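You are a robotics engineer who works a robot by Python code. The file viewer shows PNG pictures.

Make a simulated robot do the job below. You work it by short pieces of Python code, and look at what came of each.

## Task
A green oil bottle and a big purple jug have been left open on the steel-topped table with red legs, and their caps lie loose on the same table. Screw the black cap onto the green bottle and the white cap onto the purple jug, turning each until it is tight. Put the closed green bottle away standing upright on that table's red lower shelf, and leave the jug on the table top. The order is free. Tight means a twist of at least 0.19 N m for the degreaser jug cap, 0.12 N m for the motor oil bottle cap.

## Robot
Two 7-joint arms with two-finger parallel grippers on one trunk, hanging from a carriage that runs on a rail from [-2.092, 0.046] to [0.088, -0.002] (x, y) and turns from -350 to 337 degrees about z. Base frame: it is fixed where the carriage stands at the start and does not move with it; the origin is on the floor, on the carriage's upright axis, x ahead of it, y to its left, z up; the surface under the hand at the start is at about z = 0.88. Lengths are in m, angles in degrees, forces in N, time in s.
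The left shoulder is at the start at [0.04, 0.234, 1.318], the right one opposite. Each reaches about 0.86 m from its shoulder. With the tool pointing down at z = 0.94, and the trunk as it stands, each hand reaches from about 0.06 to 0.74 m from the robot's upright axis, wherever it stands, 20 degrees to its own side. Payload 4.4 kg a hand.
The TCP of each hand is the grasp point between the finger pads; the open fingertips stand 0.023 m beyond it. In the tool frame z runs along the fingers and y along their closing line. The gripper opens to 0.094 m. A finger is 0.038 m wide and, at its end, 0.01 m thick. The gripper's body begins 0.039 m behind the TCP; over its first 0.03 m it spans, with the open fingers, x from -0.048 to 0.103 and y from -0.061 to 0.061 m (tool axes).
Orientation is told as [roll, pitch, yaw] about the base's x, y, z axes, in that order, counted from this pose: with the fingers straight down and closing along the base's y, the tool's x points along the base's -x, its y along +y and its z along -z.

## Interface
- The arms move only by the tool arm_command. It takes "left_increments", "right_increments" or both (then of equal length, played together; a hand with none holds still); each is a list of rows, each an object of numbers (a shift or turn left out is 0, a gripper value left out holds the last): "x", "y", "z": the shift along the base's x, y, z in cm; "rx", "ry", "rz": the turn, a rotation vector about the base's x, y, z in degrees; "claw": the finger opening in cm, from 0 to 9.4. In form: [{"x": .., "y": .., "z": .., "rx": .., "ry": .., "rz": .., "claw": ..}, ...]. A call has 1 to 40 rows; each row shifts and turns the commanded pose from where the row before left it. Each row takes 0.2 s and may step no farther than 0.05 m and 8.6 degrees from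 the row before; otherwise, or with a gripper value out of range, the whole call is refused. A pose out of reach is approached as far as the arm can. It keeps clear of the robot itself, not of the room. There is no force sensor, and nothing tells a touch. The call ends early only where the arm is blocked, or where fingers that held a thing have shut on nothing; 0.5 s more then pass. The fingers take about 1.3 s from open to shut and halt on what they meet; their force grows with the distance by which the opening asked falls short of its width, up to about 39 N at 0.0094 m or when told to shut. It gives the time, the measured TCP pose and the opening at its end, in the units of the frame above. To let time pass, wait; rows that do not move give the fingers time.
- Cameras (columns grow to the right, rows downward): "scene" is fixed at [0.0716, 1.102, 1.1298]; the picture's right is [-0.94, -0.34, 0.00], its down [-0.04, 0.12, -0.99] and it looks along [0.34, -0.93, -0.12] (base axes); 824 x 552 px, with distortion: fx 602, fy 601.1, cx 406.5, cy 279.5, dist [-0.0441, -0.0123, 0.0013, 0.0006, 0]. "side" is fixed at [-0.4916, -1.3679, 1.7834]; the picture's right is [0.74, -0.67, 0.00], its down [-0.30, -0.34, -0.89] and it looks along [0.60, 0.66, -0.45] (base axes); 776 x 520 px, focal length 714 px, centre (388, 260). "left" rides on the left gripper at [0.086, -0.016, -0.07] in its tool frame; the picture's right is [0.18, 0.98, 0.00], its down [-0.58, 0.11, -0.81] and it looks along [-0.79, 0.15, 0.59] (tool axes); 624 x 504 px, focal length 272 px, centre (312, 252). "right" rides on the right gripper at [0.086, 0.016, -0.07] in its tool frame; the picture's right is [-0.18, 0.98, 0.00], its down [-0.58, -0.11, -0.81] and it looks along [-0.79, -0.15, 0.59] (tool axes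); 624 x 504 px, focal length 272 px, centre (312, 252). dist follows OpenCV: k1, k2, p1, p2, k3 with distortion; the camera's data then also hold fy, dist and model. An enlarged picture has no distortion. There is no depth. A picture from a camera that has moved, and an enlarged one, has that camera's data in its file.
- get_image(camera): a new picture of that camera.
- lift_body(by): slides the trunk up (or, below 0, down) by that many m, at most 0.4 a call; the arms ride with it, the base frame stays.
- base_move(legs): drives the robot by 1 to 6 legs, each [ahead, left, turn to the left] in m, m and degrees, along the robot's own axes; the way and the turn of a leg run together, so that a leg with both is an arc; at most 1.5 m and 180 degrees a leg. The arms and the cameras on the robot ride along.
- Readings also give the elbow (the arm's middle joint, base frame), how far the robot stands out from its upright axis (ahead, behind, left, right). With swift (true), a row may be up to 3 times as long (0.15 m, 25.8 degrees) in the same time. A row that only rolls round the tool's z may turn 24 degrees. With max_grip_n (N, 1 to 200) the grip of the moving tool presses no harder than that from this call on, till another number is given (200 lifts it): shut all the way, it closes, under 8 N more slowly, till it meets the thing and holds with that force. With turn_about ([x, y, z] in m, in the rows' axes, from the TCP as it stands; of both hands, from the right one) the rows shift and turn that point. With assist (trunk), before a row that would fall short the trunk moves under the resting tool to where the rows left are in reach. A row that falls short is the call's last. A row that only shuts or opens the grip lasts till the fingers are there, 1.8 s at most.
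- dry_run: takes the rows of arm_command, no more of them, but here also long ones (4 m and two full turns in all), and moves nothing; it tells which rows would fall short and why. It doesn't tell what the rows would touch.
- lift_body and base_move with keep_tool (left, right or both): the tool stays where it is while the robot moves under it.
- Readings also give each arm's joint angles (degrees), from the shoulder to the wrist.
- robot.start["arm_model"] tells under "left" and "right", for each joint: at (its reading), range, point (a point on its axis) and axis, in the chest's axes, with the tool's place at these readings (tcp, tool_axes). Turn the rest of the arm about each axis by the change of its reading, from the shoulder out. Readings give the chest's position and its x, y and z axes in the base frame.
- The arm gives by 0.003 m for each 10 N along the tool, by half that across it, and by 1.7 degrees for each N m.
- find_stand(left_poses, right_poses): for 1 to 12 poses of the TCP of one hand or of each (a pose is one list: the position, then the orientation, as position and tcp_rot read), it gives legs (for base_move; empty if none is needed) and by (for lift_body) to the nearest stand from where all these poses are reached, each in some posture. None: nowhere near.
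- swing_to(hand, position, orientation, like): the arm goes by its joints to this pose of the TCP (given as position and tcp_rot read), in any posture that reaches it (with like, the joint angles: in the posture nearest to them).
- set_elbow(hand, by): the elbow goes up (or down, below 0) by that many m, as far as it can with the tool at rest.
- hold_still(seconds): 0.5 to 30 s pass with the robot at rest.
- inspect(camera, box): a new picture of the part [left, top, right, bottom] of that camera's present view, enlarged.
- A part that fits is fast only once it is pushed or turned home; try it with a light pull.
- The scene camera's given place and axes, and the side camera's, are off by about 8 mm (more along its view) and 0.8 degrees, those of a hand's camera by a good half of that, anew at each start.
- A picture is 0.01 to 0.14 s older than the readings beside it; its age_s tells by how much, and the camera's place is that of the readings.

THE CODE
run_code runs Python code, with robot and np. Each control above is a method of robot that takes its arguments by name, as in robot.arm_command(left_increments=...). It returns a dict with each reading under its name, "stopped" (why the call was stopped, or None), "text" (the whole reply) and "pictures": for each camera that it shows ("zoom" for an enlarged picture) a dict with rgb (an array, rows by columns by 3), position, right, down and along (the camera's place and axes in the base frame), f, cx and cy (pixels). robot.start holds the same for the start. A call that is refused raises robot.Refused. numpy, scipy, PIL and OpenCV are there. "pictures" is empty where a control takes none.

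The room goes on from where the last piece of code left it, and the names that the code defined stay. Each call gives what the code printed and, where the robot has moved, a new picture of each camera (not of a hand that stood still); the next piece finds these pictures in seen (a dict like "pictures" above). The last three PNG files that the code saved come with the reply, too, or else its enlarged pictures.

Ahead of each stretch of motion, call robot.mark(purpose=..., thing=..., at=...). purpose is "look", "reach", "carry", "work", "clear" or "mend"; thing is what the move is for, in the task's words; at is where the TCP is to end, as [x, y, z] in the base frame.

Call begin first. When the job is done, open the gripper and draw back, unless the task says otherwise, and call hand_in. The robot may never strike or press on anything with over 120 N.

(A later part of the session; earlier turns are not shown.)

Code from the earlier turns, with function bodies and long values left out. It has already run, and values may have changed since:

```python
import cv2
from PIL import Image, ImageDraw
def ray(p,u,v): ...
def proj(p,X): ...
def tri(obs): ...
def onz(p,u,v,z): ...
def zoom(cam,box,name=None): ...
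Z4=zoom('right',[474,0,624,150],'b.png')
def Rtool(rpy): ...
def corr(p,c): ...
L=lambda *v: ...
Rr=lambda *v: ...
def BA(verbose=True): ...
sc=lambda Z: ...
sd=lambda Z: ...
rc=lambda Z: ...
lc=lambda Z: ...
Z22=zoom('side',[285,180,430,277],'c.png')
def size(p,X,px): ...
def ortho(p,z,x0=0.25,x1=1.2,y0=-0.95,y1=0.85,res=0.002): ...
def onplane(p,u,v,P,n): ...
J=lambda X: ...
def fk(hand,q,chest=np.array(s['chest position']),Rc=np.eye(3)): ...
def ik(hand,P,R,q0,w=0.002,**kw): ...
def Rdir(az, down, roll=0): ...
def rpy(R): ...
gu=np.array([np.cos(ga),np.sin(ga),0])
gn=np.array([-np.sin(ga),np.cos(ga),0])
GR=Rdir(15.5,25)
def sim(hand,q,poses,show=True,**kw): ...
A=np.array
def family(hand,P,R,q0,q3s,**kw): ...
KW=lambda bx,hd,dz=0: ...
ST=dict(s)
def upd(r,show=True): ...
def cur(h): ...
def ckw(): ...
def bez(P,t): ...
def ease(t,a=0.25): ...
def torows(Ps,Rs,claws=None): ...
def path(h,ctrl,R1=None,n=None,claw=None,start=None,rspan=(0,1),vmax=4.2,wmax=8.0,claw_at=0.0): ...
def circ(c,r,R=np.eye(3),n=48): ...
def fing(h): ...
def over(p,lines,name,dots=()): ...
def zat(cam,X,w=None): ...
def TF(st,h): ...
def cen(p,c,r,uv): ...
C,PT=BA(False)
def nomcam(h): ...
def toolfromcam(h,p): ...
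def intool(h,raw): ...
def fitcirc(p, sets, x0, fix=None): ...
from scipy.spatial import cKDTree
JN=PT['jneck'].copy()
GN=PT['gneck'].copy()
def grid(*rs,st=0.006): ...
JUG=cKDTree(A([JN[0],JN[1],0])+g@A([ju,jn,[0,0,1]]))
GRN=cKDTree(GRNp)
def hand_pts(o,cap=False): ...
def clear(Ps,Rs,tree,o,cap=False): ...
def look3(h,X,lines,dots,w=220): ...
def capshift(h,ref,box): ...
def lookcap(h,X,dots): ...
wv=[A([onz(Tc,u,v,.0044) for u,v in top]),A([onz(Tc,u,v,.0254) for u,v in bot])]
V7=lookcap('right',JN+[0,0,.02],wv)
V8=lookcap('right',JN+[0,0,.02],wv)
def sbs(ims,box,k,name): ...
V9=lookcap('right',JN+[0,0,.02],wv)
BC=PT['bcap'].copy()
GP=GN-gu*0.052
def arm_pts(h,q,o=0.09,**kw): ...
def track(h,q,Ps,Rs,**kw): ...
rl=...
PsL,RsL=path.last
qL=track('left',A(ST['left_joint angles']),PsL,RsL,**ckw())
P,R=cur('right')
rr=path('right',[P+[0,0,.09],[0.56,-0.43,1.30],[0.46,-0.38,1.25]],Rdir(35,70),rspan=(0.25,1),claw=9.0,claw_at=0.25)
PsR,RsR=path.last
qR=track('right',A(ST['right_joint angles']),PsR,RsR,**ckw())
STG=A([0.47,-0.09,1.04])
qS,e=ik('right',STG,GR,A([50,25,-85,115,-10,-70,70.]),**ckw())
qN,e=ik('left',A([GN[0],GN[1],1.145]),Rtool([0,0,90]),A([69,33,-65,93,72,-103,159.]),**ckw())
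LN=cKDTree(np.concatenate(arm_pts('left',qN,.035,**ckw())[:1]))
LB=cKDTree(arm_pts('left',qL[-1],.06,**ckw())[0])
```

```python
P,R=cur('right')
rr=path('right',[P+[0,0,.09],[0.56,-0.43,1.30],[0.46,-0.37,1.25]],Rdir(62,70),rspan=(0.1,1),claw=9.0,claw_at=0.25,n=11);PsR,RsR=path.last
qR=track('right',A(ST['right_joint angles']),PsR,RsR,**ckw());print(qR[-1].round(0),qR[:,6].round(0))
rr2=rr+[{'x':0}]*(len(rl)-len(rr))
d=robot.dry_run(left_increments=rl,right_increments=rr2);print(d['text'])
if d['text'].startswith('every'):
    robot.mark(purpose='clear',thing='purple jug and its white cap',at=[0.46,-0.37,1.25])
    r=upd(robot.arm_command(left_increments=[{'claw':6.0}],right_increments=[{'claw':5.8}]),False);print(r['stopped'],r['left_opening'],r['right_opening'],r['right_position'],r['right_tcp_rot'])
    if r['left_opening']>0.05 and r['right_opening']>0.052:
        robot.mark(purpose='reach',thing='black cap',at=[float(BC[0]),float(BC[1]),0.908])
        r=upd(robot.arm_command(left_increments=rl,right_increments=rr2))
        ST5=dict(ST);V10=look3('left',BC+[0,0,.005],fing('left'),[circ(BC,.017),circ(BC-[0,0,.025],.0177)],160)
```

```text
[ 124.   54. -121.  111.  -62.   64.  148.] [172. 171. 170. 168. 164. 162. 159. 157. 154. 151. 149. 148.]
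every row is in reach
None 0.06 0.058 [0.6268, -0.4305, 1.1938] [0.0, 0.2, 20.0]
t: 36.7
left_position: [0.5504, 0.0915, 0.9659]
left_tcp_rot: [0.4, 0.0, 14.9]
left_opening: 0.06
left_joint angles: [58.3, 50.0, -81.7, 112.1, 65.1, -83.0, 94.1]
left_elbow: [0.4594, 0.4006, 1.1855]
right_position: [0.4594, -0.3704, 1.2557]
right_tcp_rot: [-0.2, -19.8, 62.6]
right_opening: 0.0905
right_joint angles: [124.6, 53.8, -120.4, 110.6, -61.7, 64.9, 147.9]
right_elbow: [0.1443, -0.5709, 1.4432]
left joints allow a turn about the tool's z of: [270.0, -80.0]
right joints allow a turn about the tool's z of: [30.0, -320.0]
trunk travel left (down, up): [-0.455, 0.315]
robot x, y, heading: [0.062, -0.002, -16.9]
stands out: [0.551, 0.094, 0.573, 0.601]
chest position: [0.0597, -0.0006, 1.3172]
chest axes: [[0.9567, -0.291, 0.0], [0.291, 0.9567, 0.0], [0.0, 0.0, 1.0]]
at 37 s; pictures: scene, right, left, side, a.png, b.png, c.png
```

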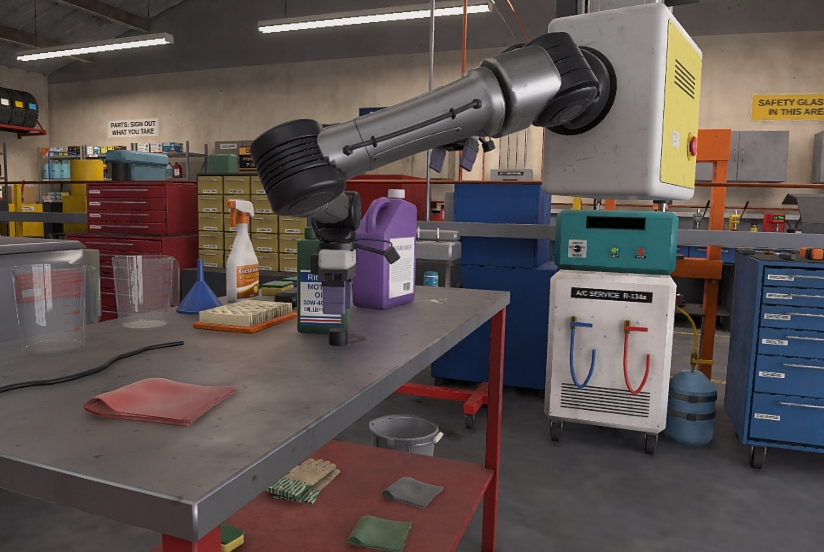

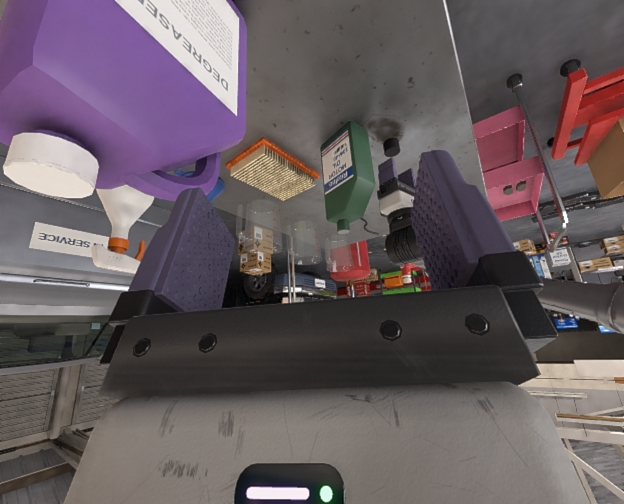

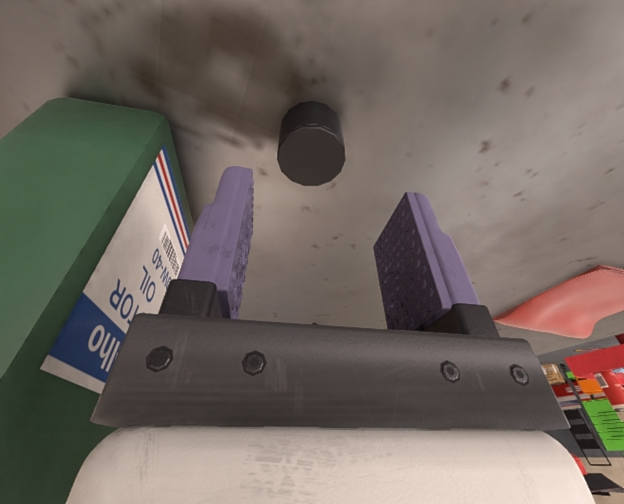

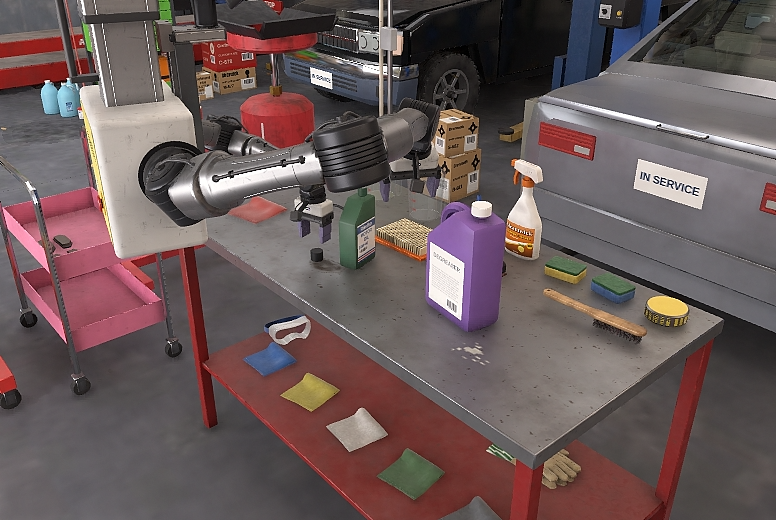

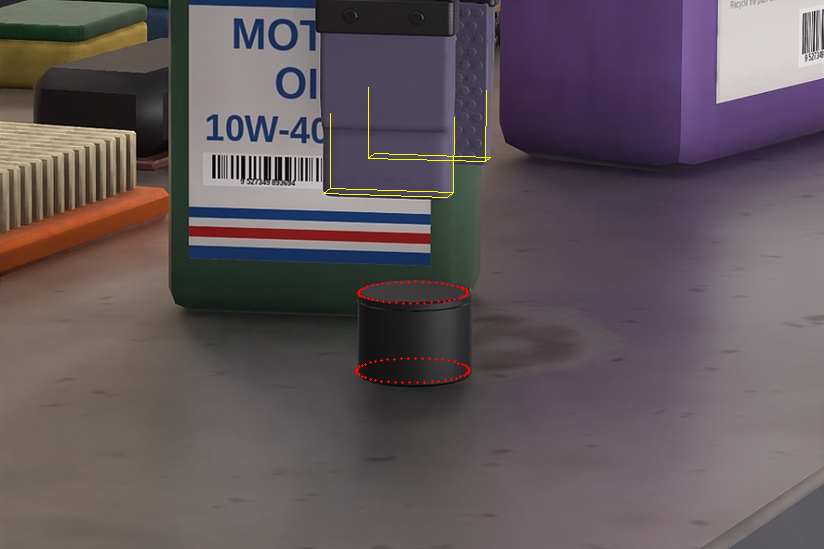

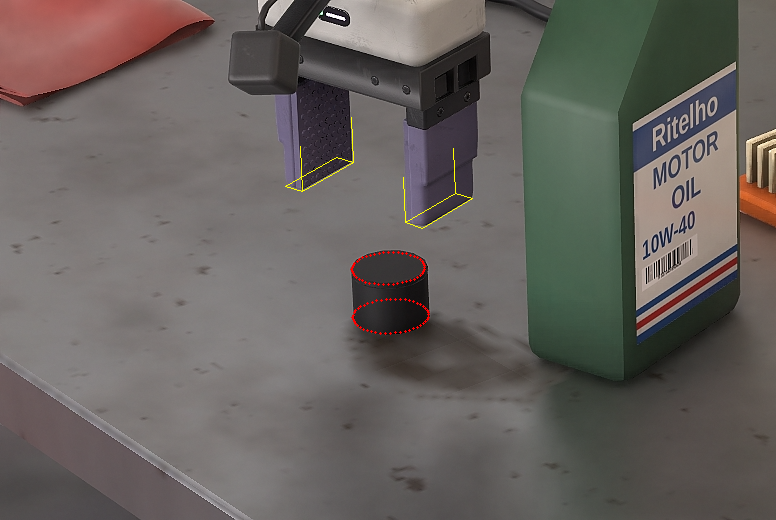

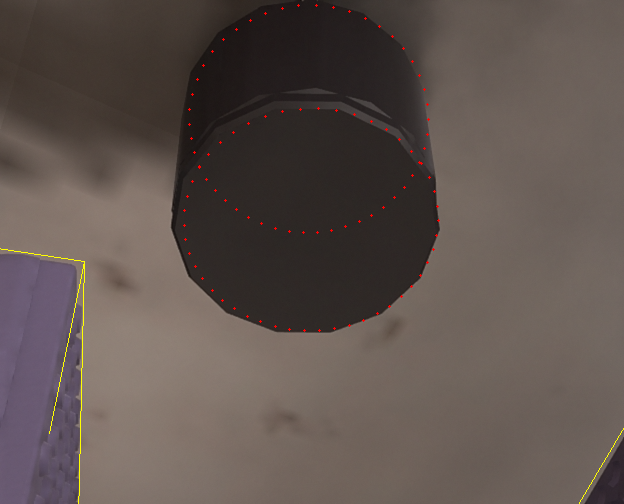

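```python
tgt=A([0.5505,0.0872,0.909])
robot.mark(purpose='reach',thing='black cap',at=[float(v) for v in tgt])
P,R=cur('left')
rows=path('left',[tgt+[0,0,0.025],tgt],Rtool([0.1,0,15]),n=5)+[{'claw':0.0}]
r=upd(robot.arm_command(left_increments=rows,max_grip_n=18))
V11=lookcap('left',BC+[0,0,.01],[])
Image.fromarray(np.clip((V11[2]['rgb']/255.)**0.6*255,0,255).astype('u1')).save('c.png')
```

```text
t: 39.9
left_position: [0.5503, 0.0888, 0.9097]
left_tcp_rot: [-0.1, 0.0, 15.0]
left_opening: 0.0345
left_joint angles: [53.5, 47.1, -83.2, 105.9, 60.5, -77.7, 92.4]
left_elbow: [0.4575, 0.3881, 1.1559]
right_position: [0.4594, -0.3704, 1.2557]
right_tcp_rot: [-0.2, -19.8, 62.6]
right_opening: 0.0905
right_joint angles: [124.6, 53.8, -120.4, 110.6, -61.7, 64.9, 147.9]
right_elbow: [0.1443, -0.5709, 1.4432]
left joints allow a turn about the tool's z of: [280.0, -120.0]
trunk travel left (down, up): [-0.455, 0.315]
robot x, y, heading: [0.062, -0.002, -16.9]
stands out: [0.552, 0.094, 0.56, 0.601]
chest position: [0.0598, -0.0006, 1.3172]
chest axes: [[0.9567, -0.291, 0.0], [0.291, 0.9567, 0.0], [0.0, 0.0, 1.0]]
at 40 s; pictures: scene, left, side, a.png, b.png, c.png
```

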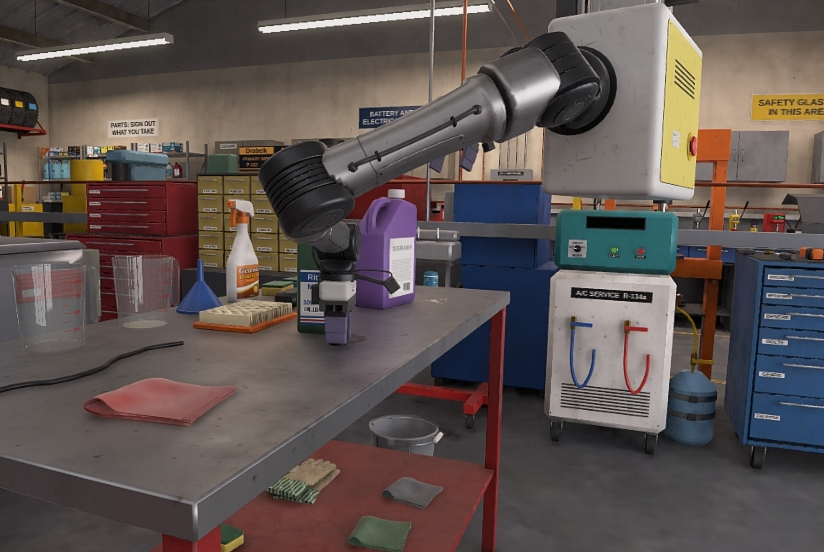

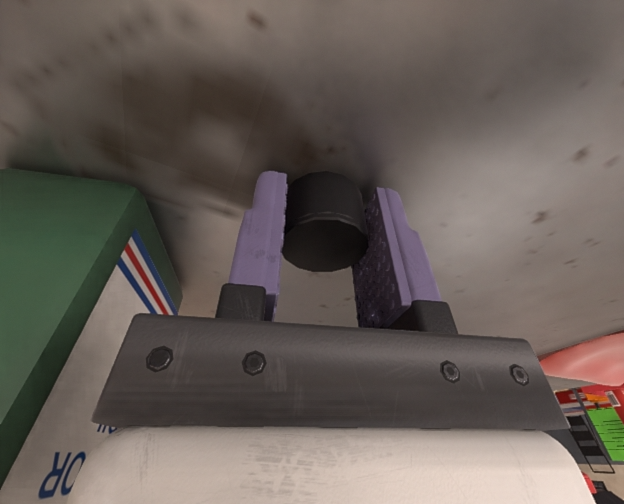

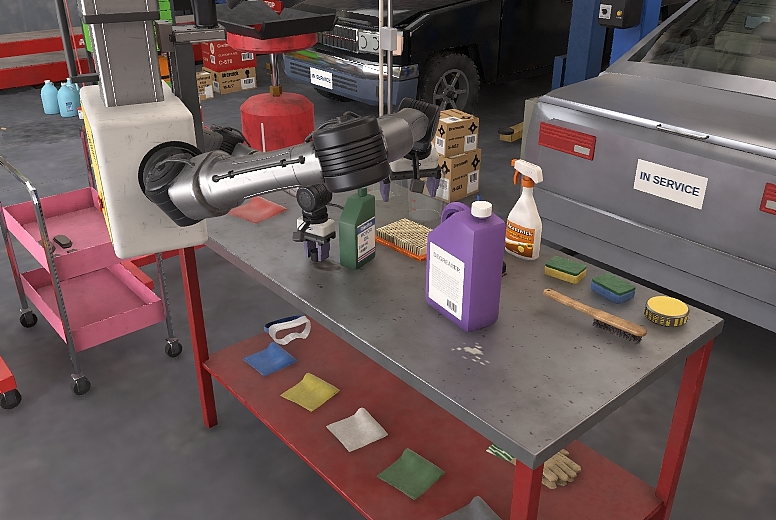

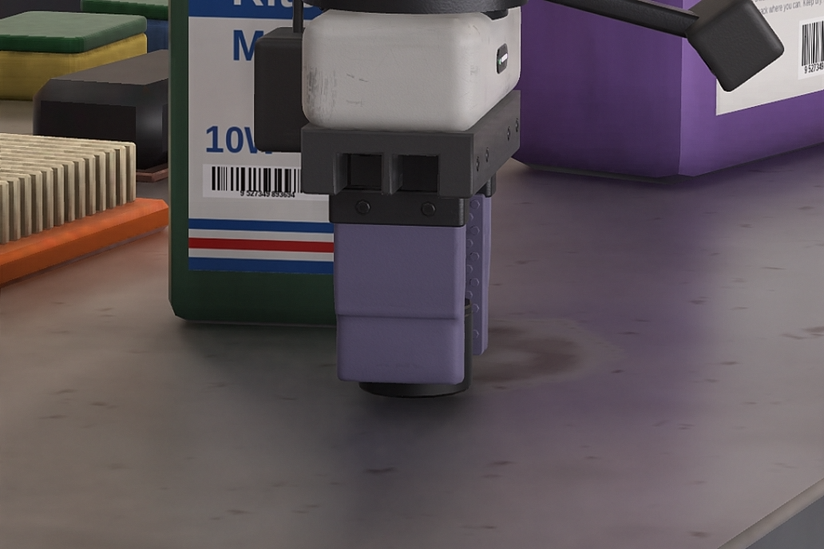

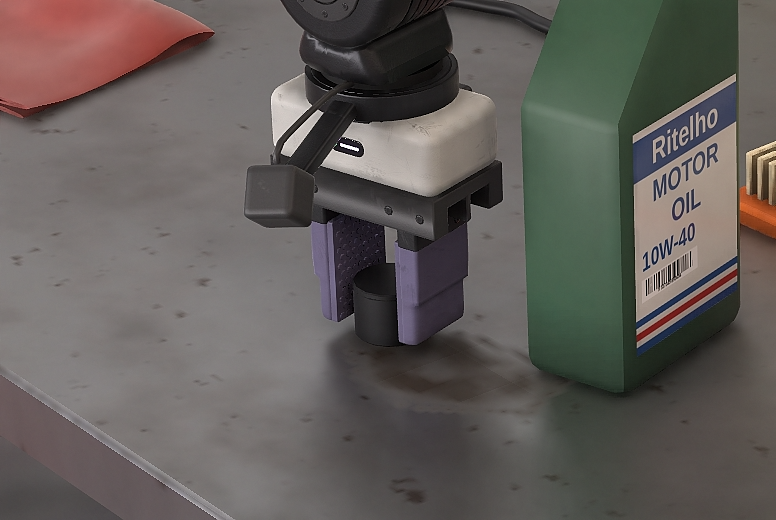

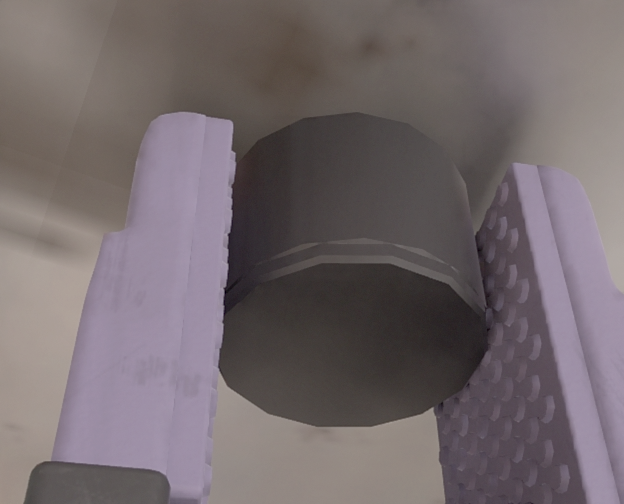

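```python
Tb=intool('left',V11[2]);btop=[(318,264),(389,264),(449,288),(484,323),(487,353),(466,386),(424,415),(370,426),(316,426),(267,412),(231,386),(219,350),(223,318),(258,286)]
bbot=[(262,139),(306,118),(357,112),(408,123),(447,151),(467,187)]
xb,e=fitcirc(Tb,[(btop,0,.0174),(bbot,.025,.0178)],[0,0,.004]);print(xb,e)
bv=[A([onz(Tb,u,v,xb[2]) for u,v in btop]),A([onz(Tb,u,v,xb[2]+.025) for u,v in bbot])]
P,R=cur('left')
rl=path('left',[[0.54,0.10,1.10],[0.56,0.10,1.20],[GN[0],GN[1],1.19],[GN[0],GN[1],1.142]],Rtool([0,0,90]),rspan=(0.25,1),vmax=3.8,wmax=8.4);PsL,RsL=path.last
print(len(rl),clear(PsL,RsL,GRN,.035,True));print(track('left',A(ST['left_joint angles']),PsL,RsL,**ckw())[-5:].round(0))
d=robot.dry_run(left_increments=rl);print(d['text'])
if d['text'].startswith('every') and clear(PsL,RsL,GRN,.035,True).min()>0.014:
    robot.mark(purpose='carry',thing='black cap',at=[float(GN[0]),float(GN[1]),1.106])
    r=upd(robot.arm_command(left_increments=rl))
    ST6=dict(ST);Za,Zb,Zc=V12=look3('left',GN+[0,0,.02],fing('left'),[circ(GN,.012)])
```

```text
[ 0.0005 -0.      0.0023] [-0.24 -0.41 -0.78 -0.29 -0.11 -0.23  0.32 -0.19  0.   -0.08 -0.19 -0.68
 -0.13 -0.28  0.32  0.44  0.48  0.38  0.02 -0.09]
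16 [0.018 0.018 0.019 0.02  0.021 0.023 0.026 0.041 0.05  0.051 0.056 0.052
 0.049 0.044 0.033 0.023 0.019]
[[  77.   41.  -69.  103.   83. -104.  146.]
 [  77.   37.  -69.   98.   81. -104.  152.]
 [  76.   35.  -70.   94.   80. -103.  157.]
 [  76.   35.  -70.   93.   79. -102.  161.]
 [  75.   35.  -70.   93.   78. -102.  162.]]
every row is in reach
t: 43.5
left_position: [0.6532, 0.0032, 1.1403]
left_tcp_rot: [0.3, -0.1, 90.2]
left_opening: 0.0345
left_joint angles: [75.0, 34.5, -70.3, 92.9, 78.3, -101.6, 162.2]
left_elbow: [0.523, 0.3022, 1.2436]
right_position: [0.4594, -0.3704, 1.2557]
right_tcp_rot: [-0.2, -19.8, 62.6]
right_opening: 0.0905
right_joint angles: [124.7, 53.8, -120.4, 110.6, -61.6, 65.0, 147.8]
right_elbow: [0.147, -0.572, 1.4432]
left joints allow a turn about the tool's z of: [330.0, -10.0]
trunk travel left (down, up): [-0.455, 0.315]
robot x, y, heading: [0.062, -0.002, -16.9]
stands out: [0.63, 0.094, 0.502, 0.601]
chest position: [0.0611, -0.0006, 1.3176]
chest axes: [[0.9567, -0.291, 0.0], [0.291, 0.9567, -0.0001], [0.0, 0.0, 1.0]]
at 44 s; pictures: scene, left, side, a.png, b.png, c.png
```

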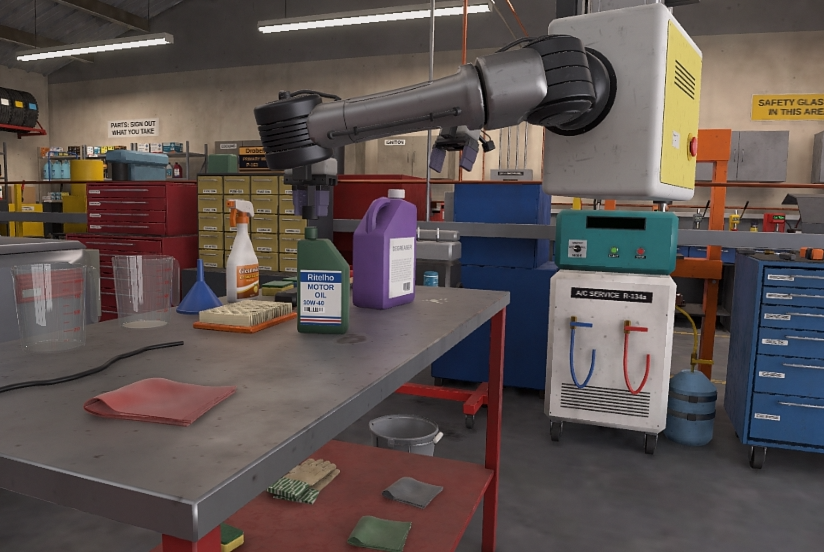

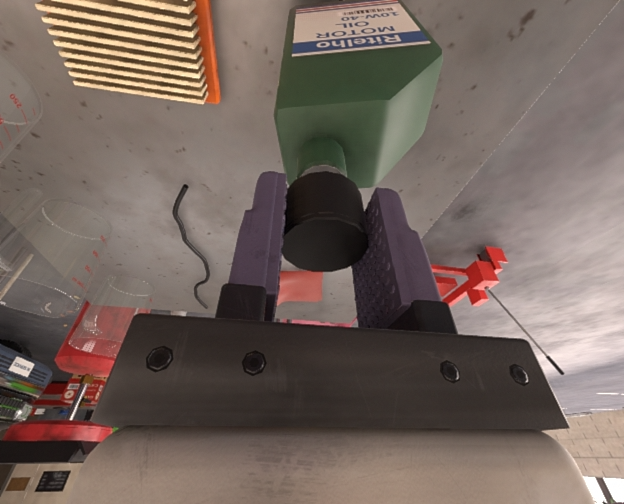

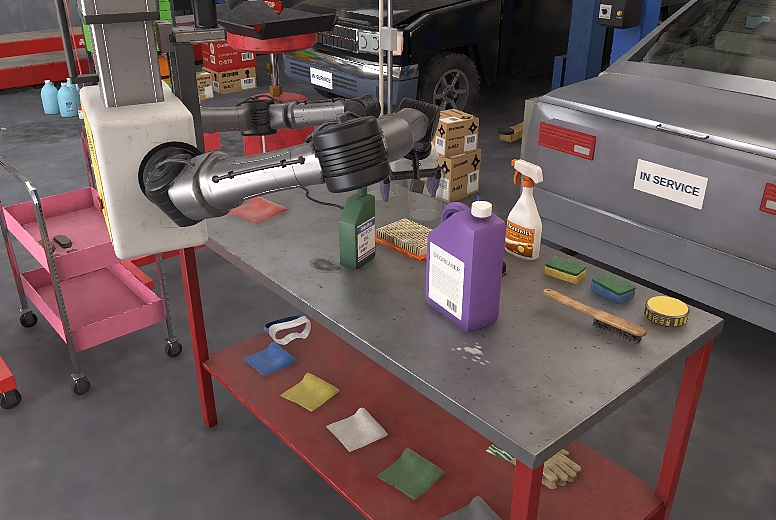

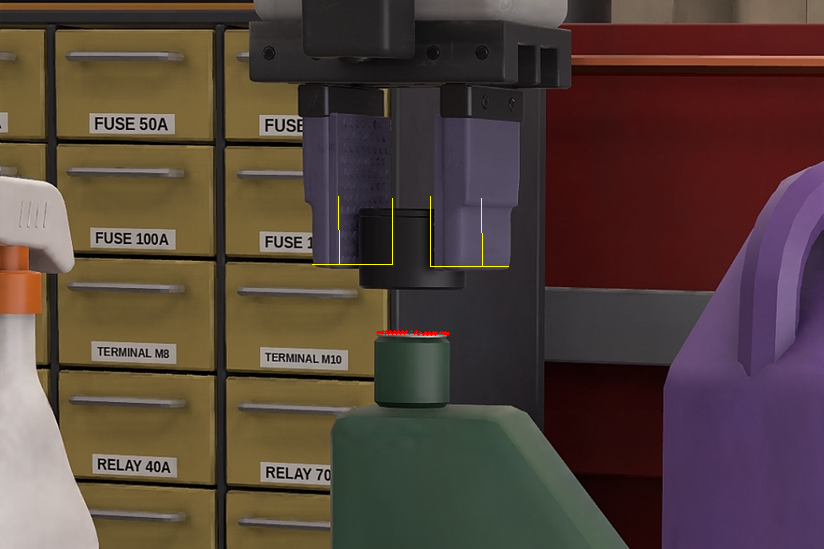

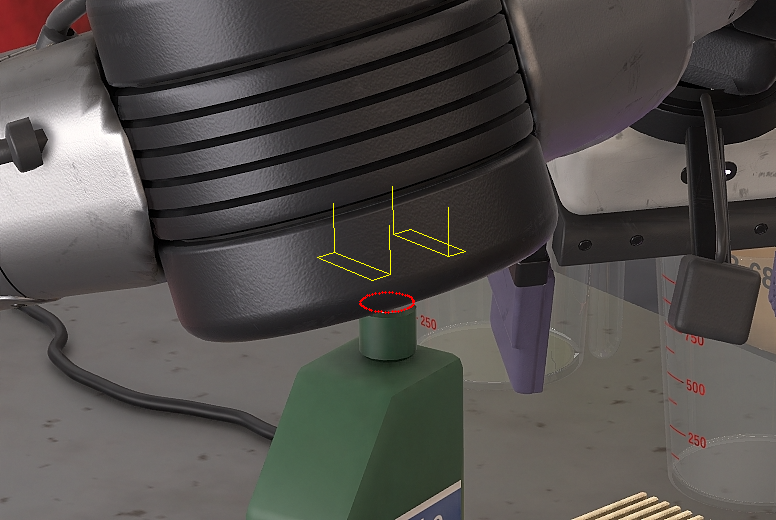

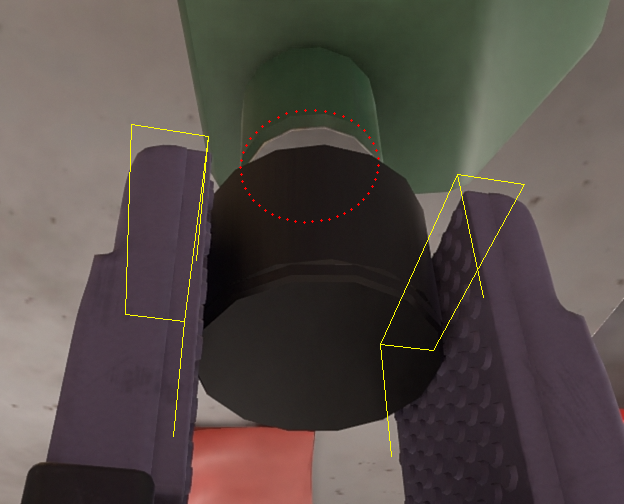

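```python
STG=A([0.455,-0.075,1.04])
qS,e=ik('right',STG,GR,A([50,25,-87,125,-10,-70,70.]),**ckw());print(qS.round(0),e,fk('right',qS,**ckw())[2][[3,5]])
LN=cKDTree(arm_pts('left',A(ST['left_joint angles']),.035,**ckw())[0]);q0=A(ST['right_joint angles']);mn=1
for t in np.linspace(0,1,13):
    q=q0*(1-t)+qS*t;hp_,fa,ua=arm_pts('right',q,**ckw());c=[round(T.query(hp_)[0].min(),3) for T in (JUG,GRN,LN)];mn=min(mn,*c)
print('min clearance',mn)
if mn>0.045:
    robot.mark(purpose='reach',thing='green bottle',at=[float(v) for v in GP])
    try:r=upd(robot.swing_to(hand='right',position=[float(v) for v in STG],orientation=[float(v) for v in rpy(GR)],like=[float(v) for v in qS]))
    except robot.Refused as e:print('refused',e)
    Za,Zb,Zc=V13=look3('left',GN+[0,0,.02],fing('left'),[circ(GN,.012)])
```

```text
[ 47.  24. -89. 127. -12. -73.  71.] 6.305701108568347e-05 [[ 0.2431 -0.432   1.0765]
 [ 0.3135 -0.1142  1.1085]]
min clearance 0.045
at 44 s; pictures: none, as the robot has not moved
```

```python
robot.mark(purpose='reach',thing='green bottle',at=[float(v) for v in GP])
try:r=upd(robot.swing_to(hand='right',position=[float(v) for v in STG],orientation=[float(v) for v in rpy(GR)],like=[float(v) for v in qS]))
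except robot.Refused as e:print('refused',e)
Za,Zb,Zc=V13=look3('left',GN+[0,0,.02],fing('left'),[circ(GN,.012)])
```

```text
t: 47.4
left_position: [0.6532, 0.0035, 1.1404]
left_tcp_rot: [0.3, -0.1, 90.1]
left_opening: 0.0345
left_joint angles: [74.9, 34.5, -70.3, 92.9, 78.2, -101.5, 162.1]
left_elbow: [0.5258, 0.2974, 1.2432]
right_position: [0.4551, -0.0754, 1.0384]
right_tcp_rot: [0.0, -64.8, 15.6]
right_opening: 0.0905
right_joint angles: [46.9, 24.2, -88.6, 126.6, -11.6, -72.8, 70.6]
right_elbow: [0.2415, -0.4288, 1.0787]
trunk travel left (down, up): [-0.455, 0.315]
robot x, y, heading: [0.062, -0.002, -16.9]
stands out: [0.63, 0.094, 0.502, 0.42]
chest position: [0.0611, -0.0006, 1.3181]
chest axes: [[0.9567, -0.291, -0.0001], [0.291, 0.9567, 0.0], [0.0001, 0.0, 1.0]]
at 47 s; pictures: scene, right, side, a.png, b.png, c.png
```

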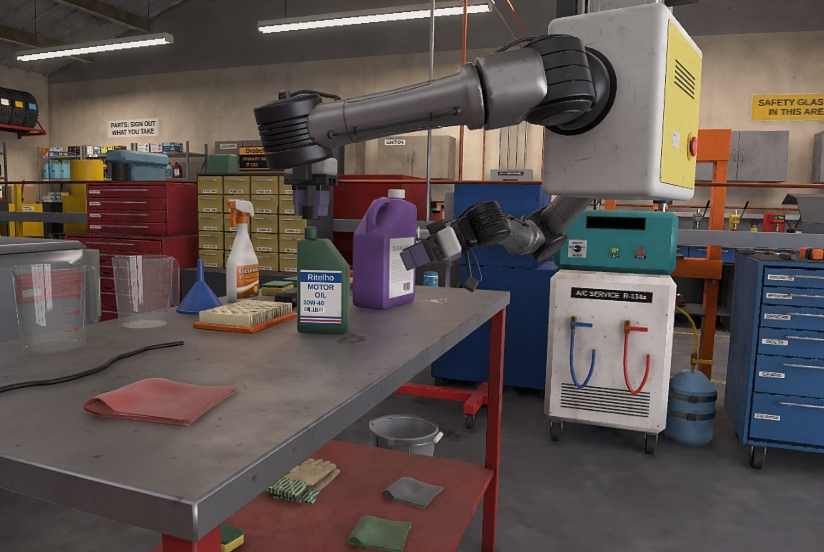

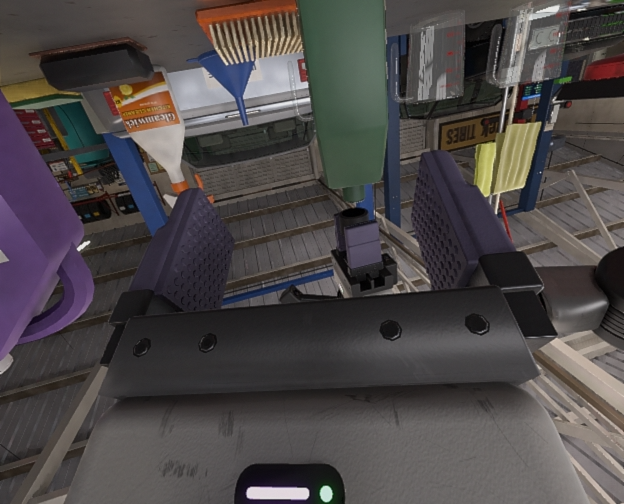

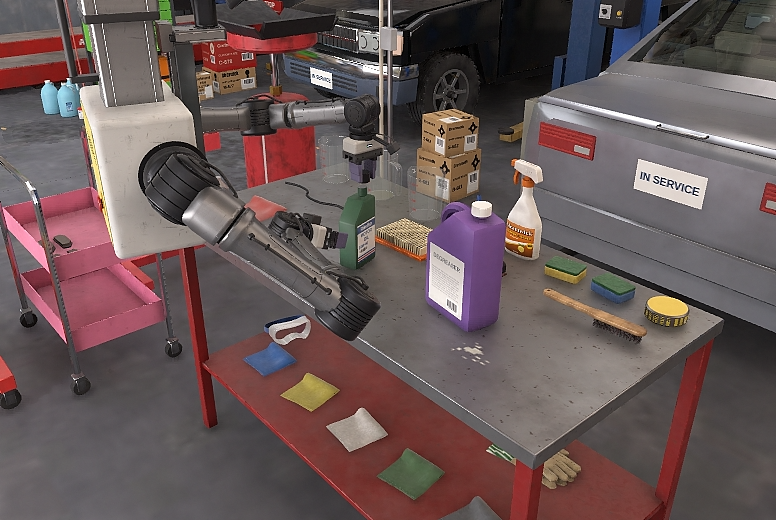

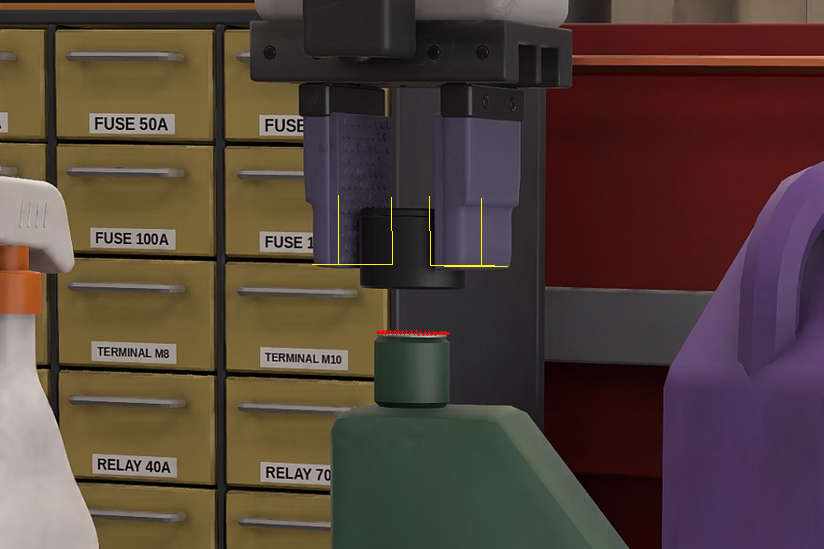

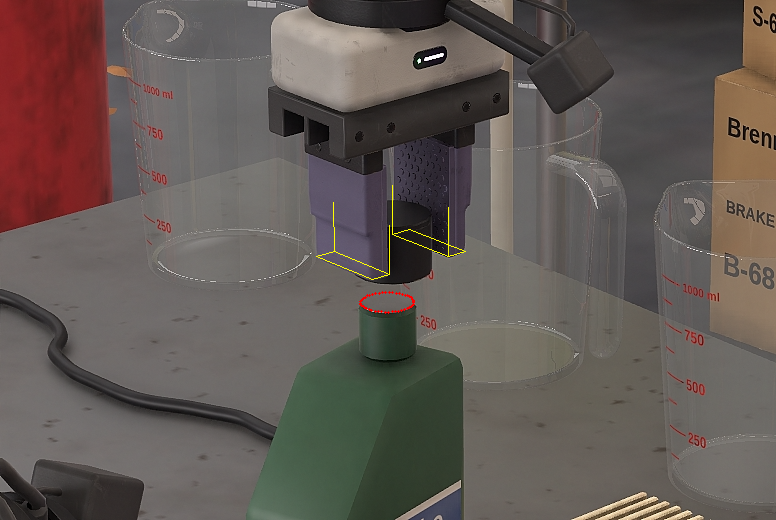

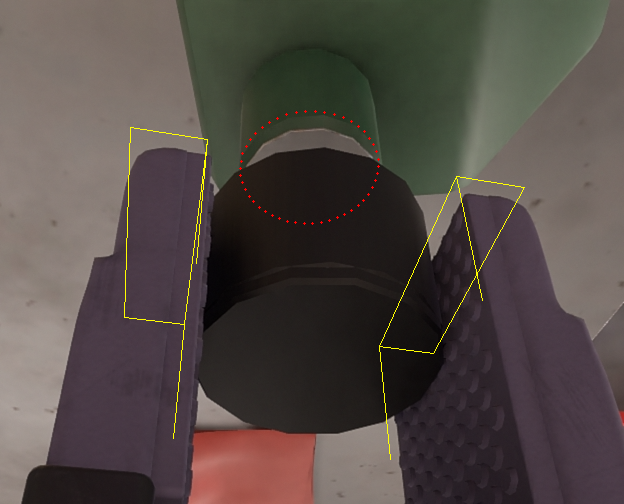

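```python
pl=lc(robot.get_image(camera='left')['pictures']['left'])
zl=tri([(sd(Z22),388,250),(rc(Z4),328,260)])[0][2]
a_,b_=onz(pl,292.5,56,zl),onz(pl,431,42,zl);print(zl,a_,b_,np.degrees(np.arctan2(*(a_-b_)[1::-1])))
G=lambda u,n,z:A([GN[0],GN[1],z])+gu*u+gn*n
prof=[(-.077,.88),(-.077,1.016),(-.036,1.069),(.026,1.069),(.026,.88),(-.077,.88)]
ol=[A([G(u,n,z) for u,z in prof]) for n in(-.028,.028)]
over(zat('left',G(-.03,0,1.03),300),ol,'a.png');over(zat('right',G(-.05,0,1.02),300),ol,'b.png')
pad=A([GP+GR@A([x,0,z]) for x,z in((-.048,-.039),(.03,-.039),(.019,-.039),(.019,.023),(-.019,.023),(-.019,-.039))])
over(zat('scene',G(-.05,0,1.0),220),ol+[pad],'c.png')
rr=path('right',[GP-GR[:,2]*0.09,GP-GR[:,2]*0.05,GP],GR,claw=9.0,vmax=2.6);PsR,RsR=path.last
print(len(rr),clear(PsR,RsR,GRN,.09),robot.dry_run(right_increments=rr)['text'])
RP=cKDTree(GP+hand_pts(.057)@GR.T)
print(clear([A([GN[0],GN[1],1.10])]*24,[Rtool([0,0,90-15*k]) for k in range(24)],RP,.035))
```

```text
1.0092841066871845 [ 0.6715 -0.0165  1.0093] [ 0.5924 -0.0382  1.0093] 15.334609468842144
9 [0.108 0.103 0.087 0.064 0.042 0.021 0.015 0.016 0.013 0.008] every row is in reach
[0.038 0.037 0.038 0.041 0.046 0.052 0.046 0.041 0.038 0.037 0.038 0.041
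 0.038 0.037 0.038 0.041 0.046 0.052 0.046 0.041 0.038 0.037 0.038 0.041]
at 47 s; pictures: scene, side, a.png, b.png, c.png
```

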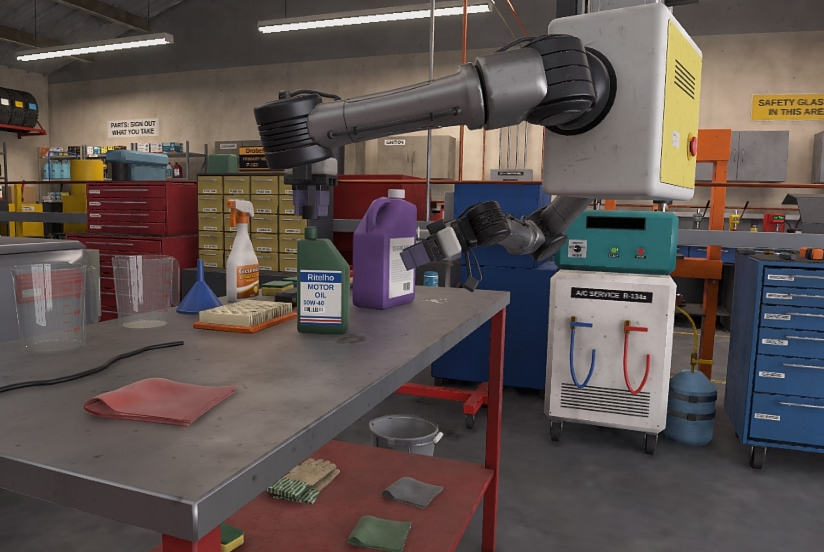

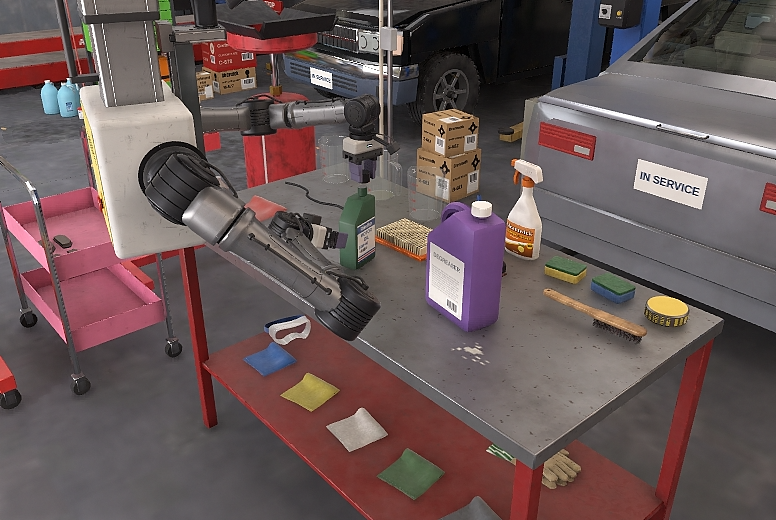

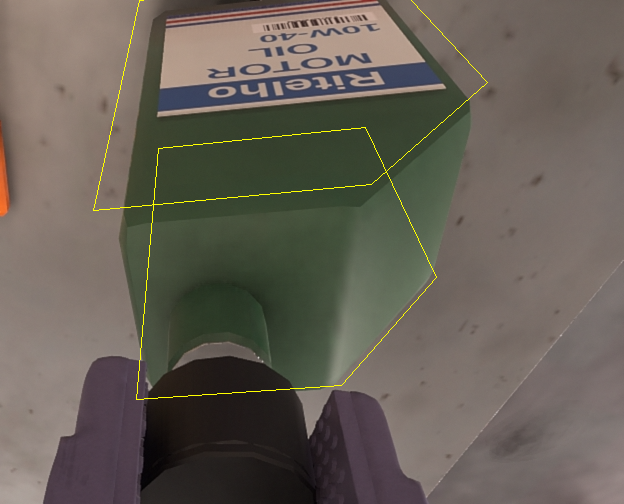

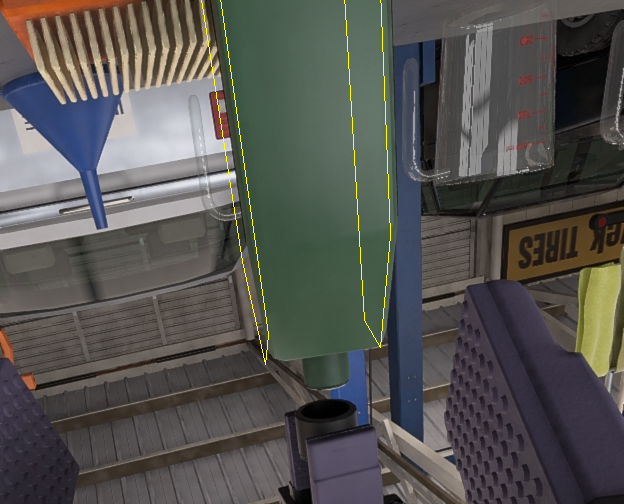

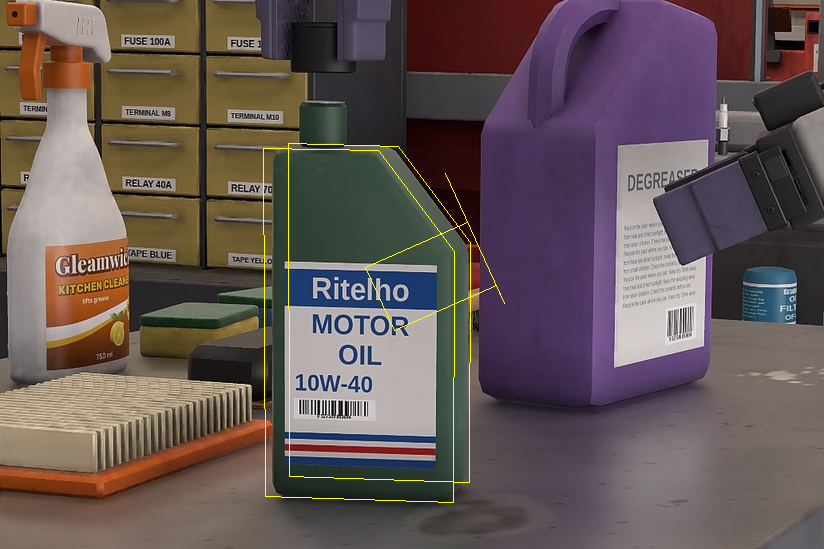

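```python
GP=G(-.052,.001,.996)
rr=path('right',[GP-GR[:,2]*0.09,GP-GR[:,2]*0.05,GP],GR,vmax=2.6)+[{'claw':0.0}]
robot.mark(purpose='reach',thing='green bottle',at=[float(v) for v in GP])
r=upd(robot.arm_command(right_increments=rr,max_grip_n=38))
ST7=dict(ST);Za,Zb,Zc=V14=look3('left',GN+[0,0,.02],[],[circ(GN,.012)])
sbs([V13[1]['rgb'],V14[1]['rgb']],(310,190,470,380),4,'b.png')
```

```text
t: 51.0
left_position: [0.6532, 0.0035, 1.1405]
left_tcp_rot: [0.3, -0.1, 90.1]
left_opening: 0.0345
left_joint angles: [75.0, 34.5, -70.3, 92.9, 78.3, -101.6, 162.1]
left_elbow: [0.5256, 0.2991, 1.2444]
right_position: [0.6023, -0.0076, 0.9969]
right_tcp_rot: [0.1, -65.3, 15.5]
right_opening: 0.0579
right_joint angles: [51.3, 6.9, -85.9, 91.8, -7.8, -55.1, 71.3]
right_elbow: [0.3081, -0.3339, 1.0842]
right joints allow a turn about the tool's z of: [110.0, -310.0]
trunk travel left (down, up): [-0.455, 0.315]
robot x, y, heading: [0.0621, -0.002, -16.9]
stands out: [0.63, 0.094, 0.502, 0.309]
chest position: [0.0612, -0.0006, 1.3173]
chest axes: [[0.9567, -0.291, 0.0], [0.291, 0.9567, 0.0], [0.0, 0.0, 1.0]]
at 51 s; pictures: scene, right, side, a.png, c.png, b.png
```

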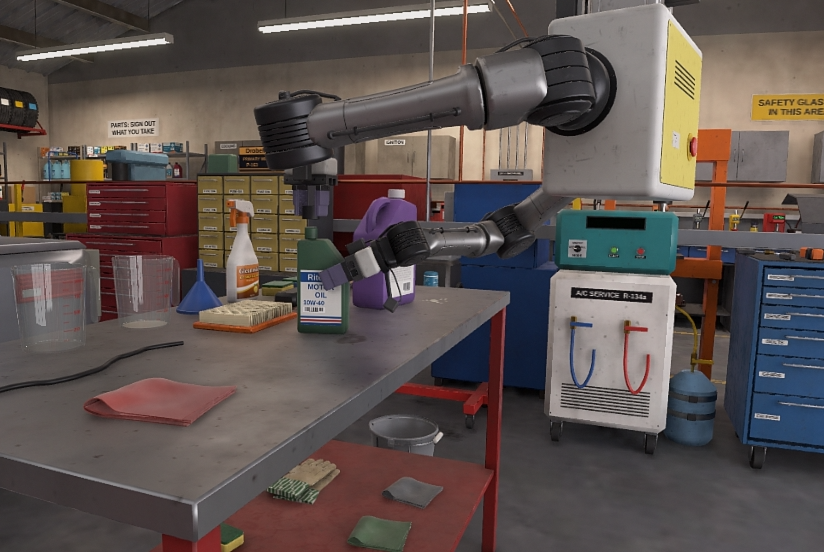

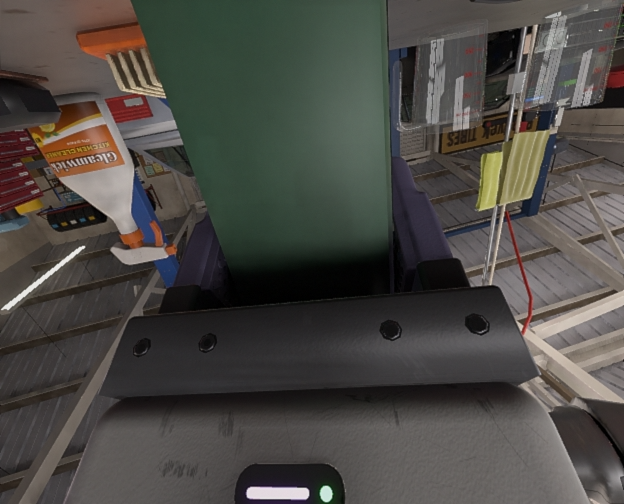

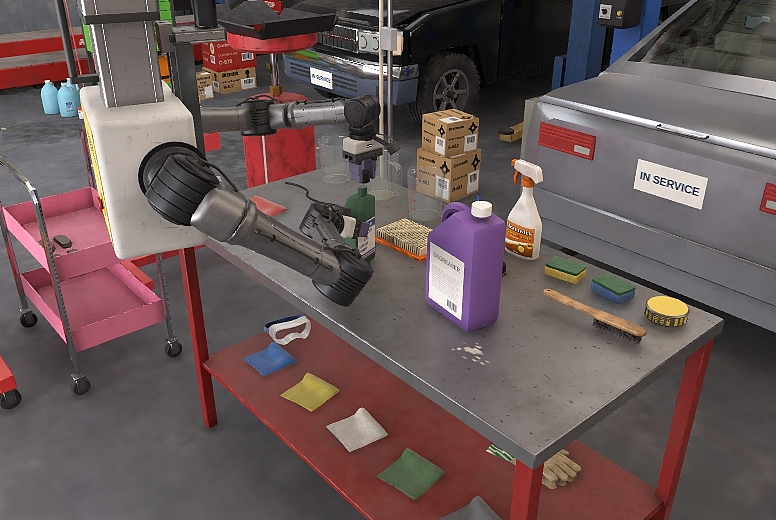

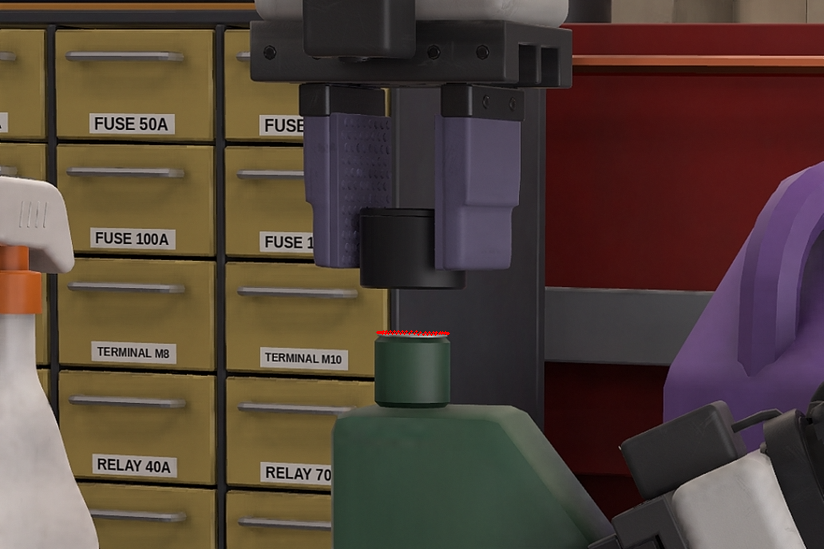

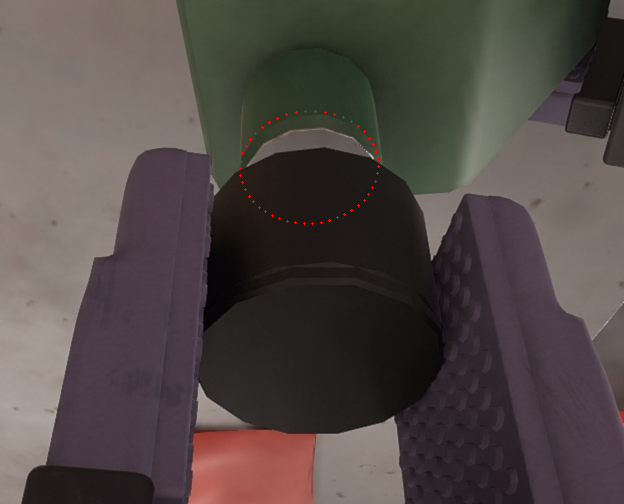

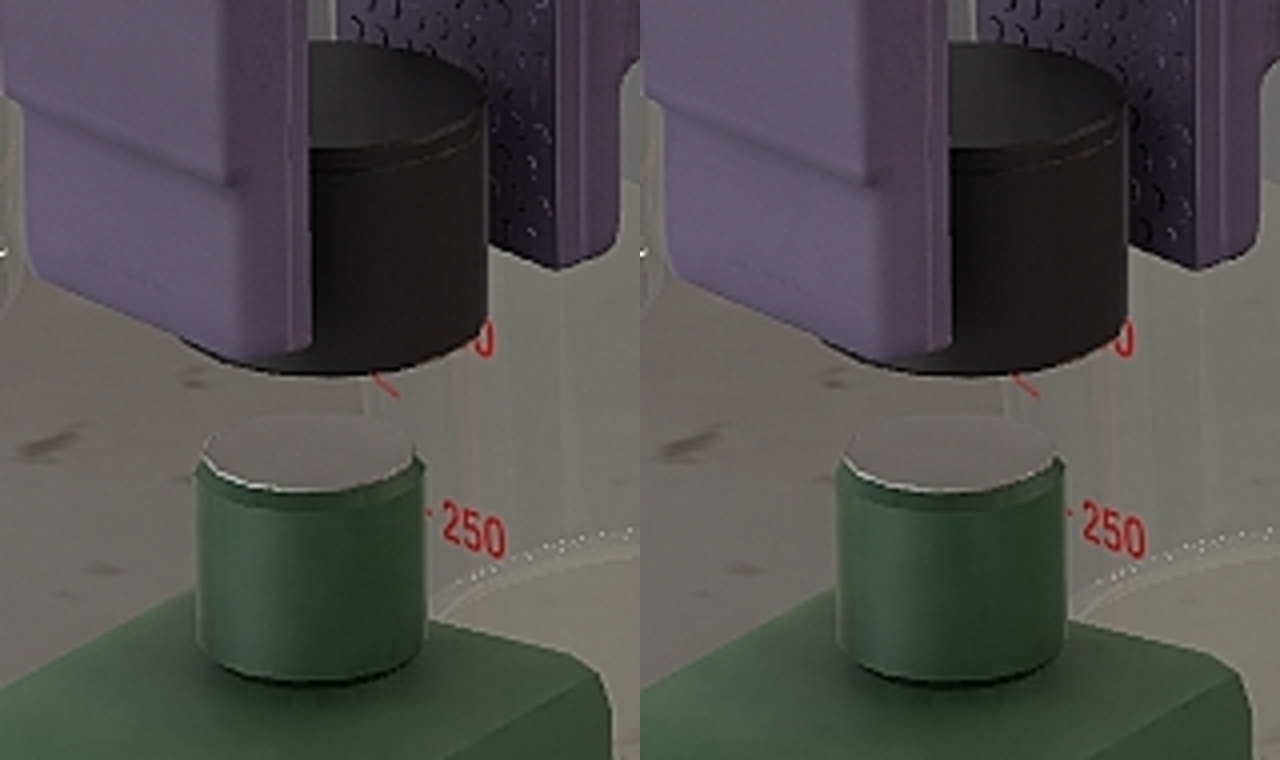

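```python
nk,e1=tri([(Za,412.7,334.5),(Zb,387.7,303)]);cb,e2=tri([(Za,412.7,288),(Zb,392,284-40*0.33)]);print(nk,e1,cb,e2,nk-cb)
d=nk-cb;P,R=cur('left')
rl=path('left',[P+[d[0],d[1],-.005],P+[d[0],d[1],-.012],P+[d[0],d[1],-.0335]],Rtool([0.1,0,90.1]),n=6)
robot.mark(purpose='carry',thing='black cap',at=[float(GN[0]),float(GN[1]),1.107])
r=upd(robot.arm_command(left_increments=rl))
V15=lookcap('left',GN+[0,0,.02],bv)
def bright(h,Z,dots,nm='c.png'):
    q=intool(h,Z);q['rgb']=np.clip((Z['rgb']/255.)**0.55*255,0,255).astype('u1');over(q,[],nm,dots)
bright('left',V15[2],bv)
```

```text
[0.6517 0.0049 1.094 ] [0.0001, 0.0001] [0.6528 0.0028 1.1097] [0.0001, 0.0001] [-0.001   0.002  -0.0157]
t: 52.7
left_position: [0.6518, 0.0063, 1.1081]
left_tcp_rot: [-0.3, 0.2, 90.1]
left_opening: 0.0345
left_joint angles: [72.0, 35.0, -71.2, 93.3, 75.4, -98.6, 161.7]
left_elbow: [0.5192, 0.3058, 1.2281]
right_position: [0.6023, -0.0077, 0.9969]
right_tcp_rot: [0.0, -65.3, 15.5]
right_opening: 0.0579
right_joint angles: [51.3, 6.9, -85.9, 91.8, -7.8, -55.2, 71.3]
right_elbow: [0.3081, -0.3339, 1.0842]
left joints allow a turn about the tool's z of: [330.0, -10.0]
trunk travel left (down, up): [-0.455, 0.315]
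robot x, y, heading: [0.062, -0.002, -16.9]
stands out: [0.628, 0.094, 0.504, 0.309]
chest position: [0.0611, -0.0006, 1.3173]
chest axes: [[0.9567, -0.291, 0.0], [0.291, 0.9567, 0.0], [0.0, 0.0, 1.0]]
at 53 s; pictures: scene, left, side, a.png, b.png, c.png
```

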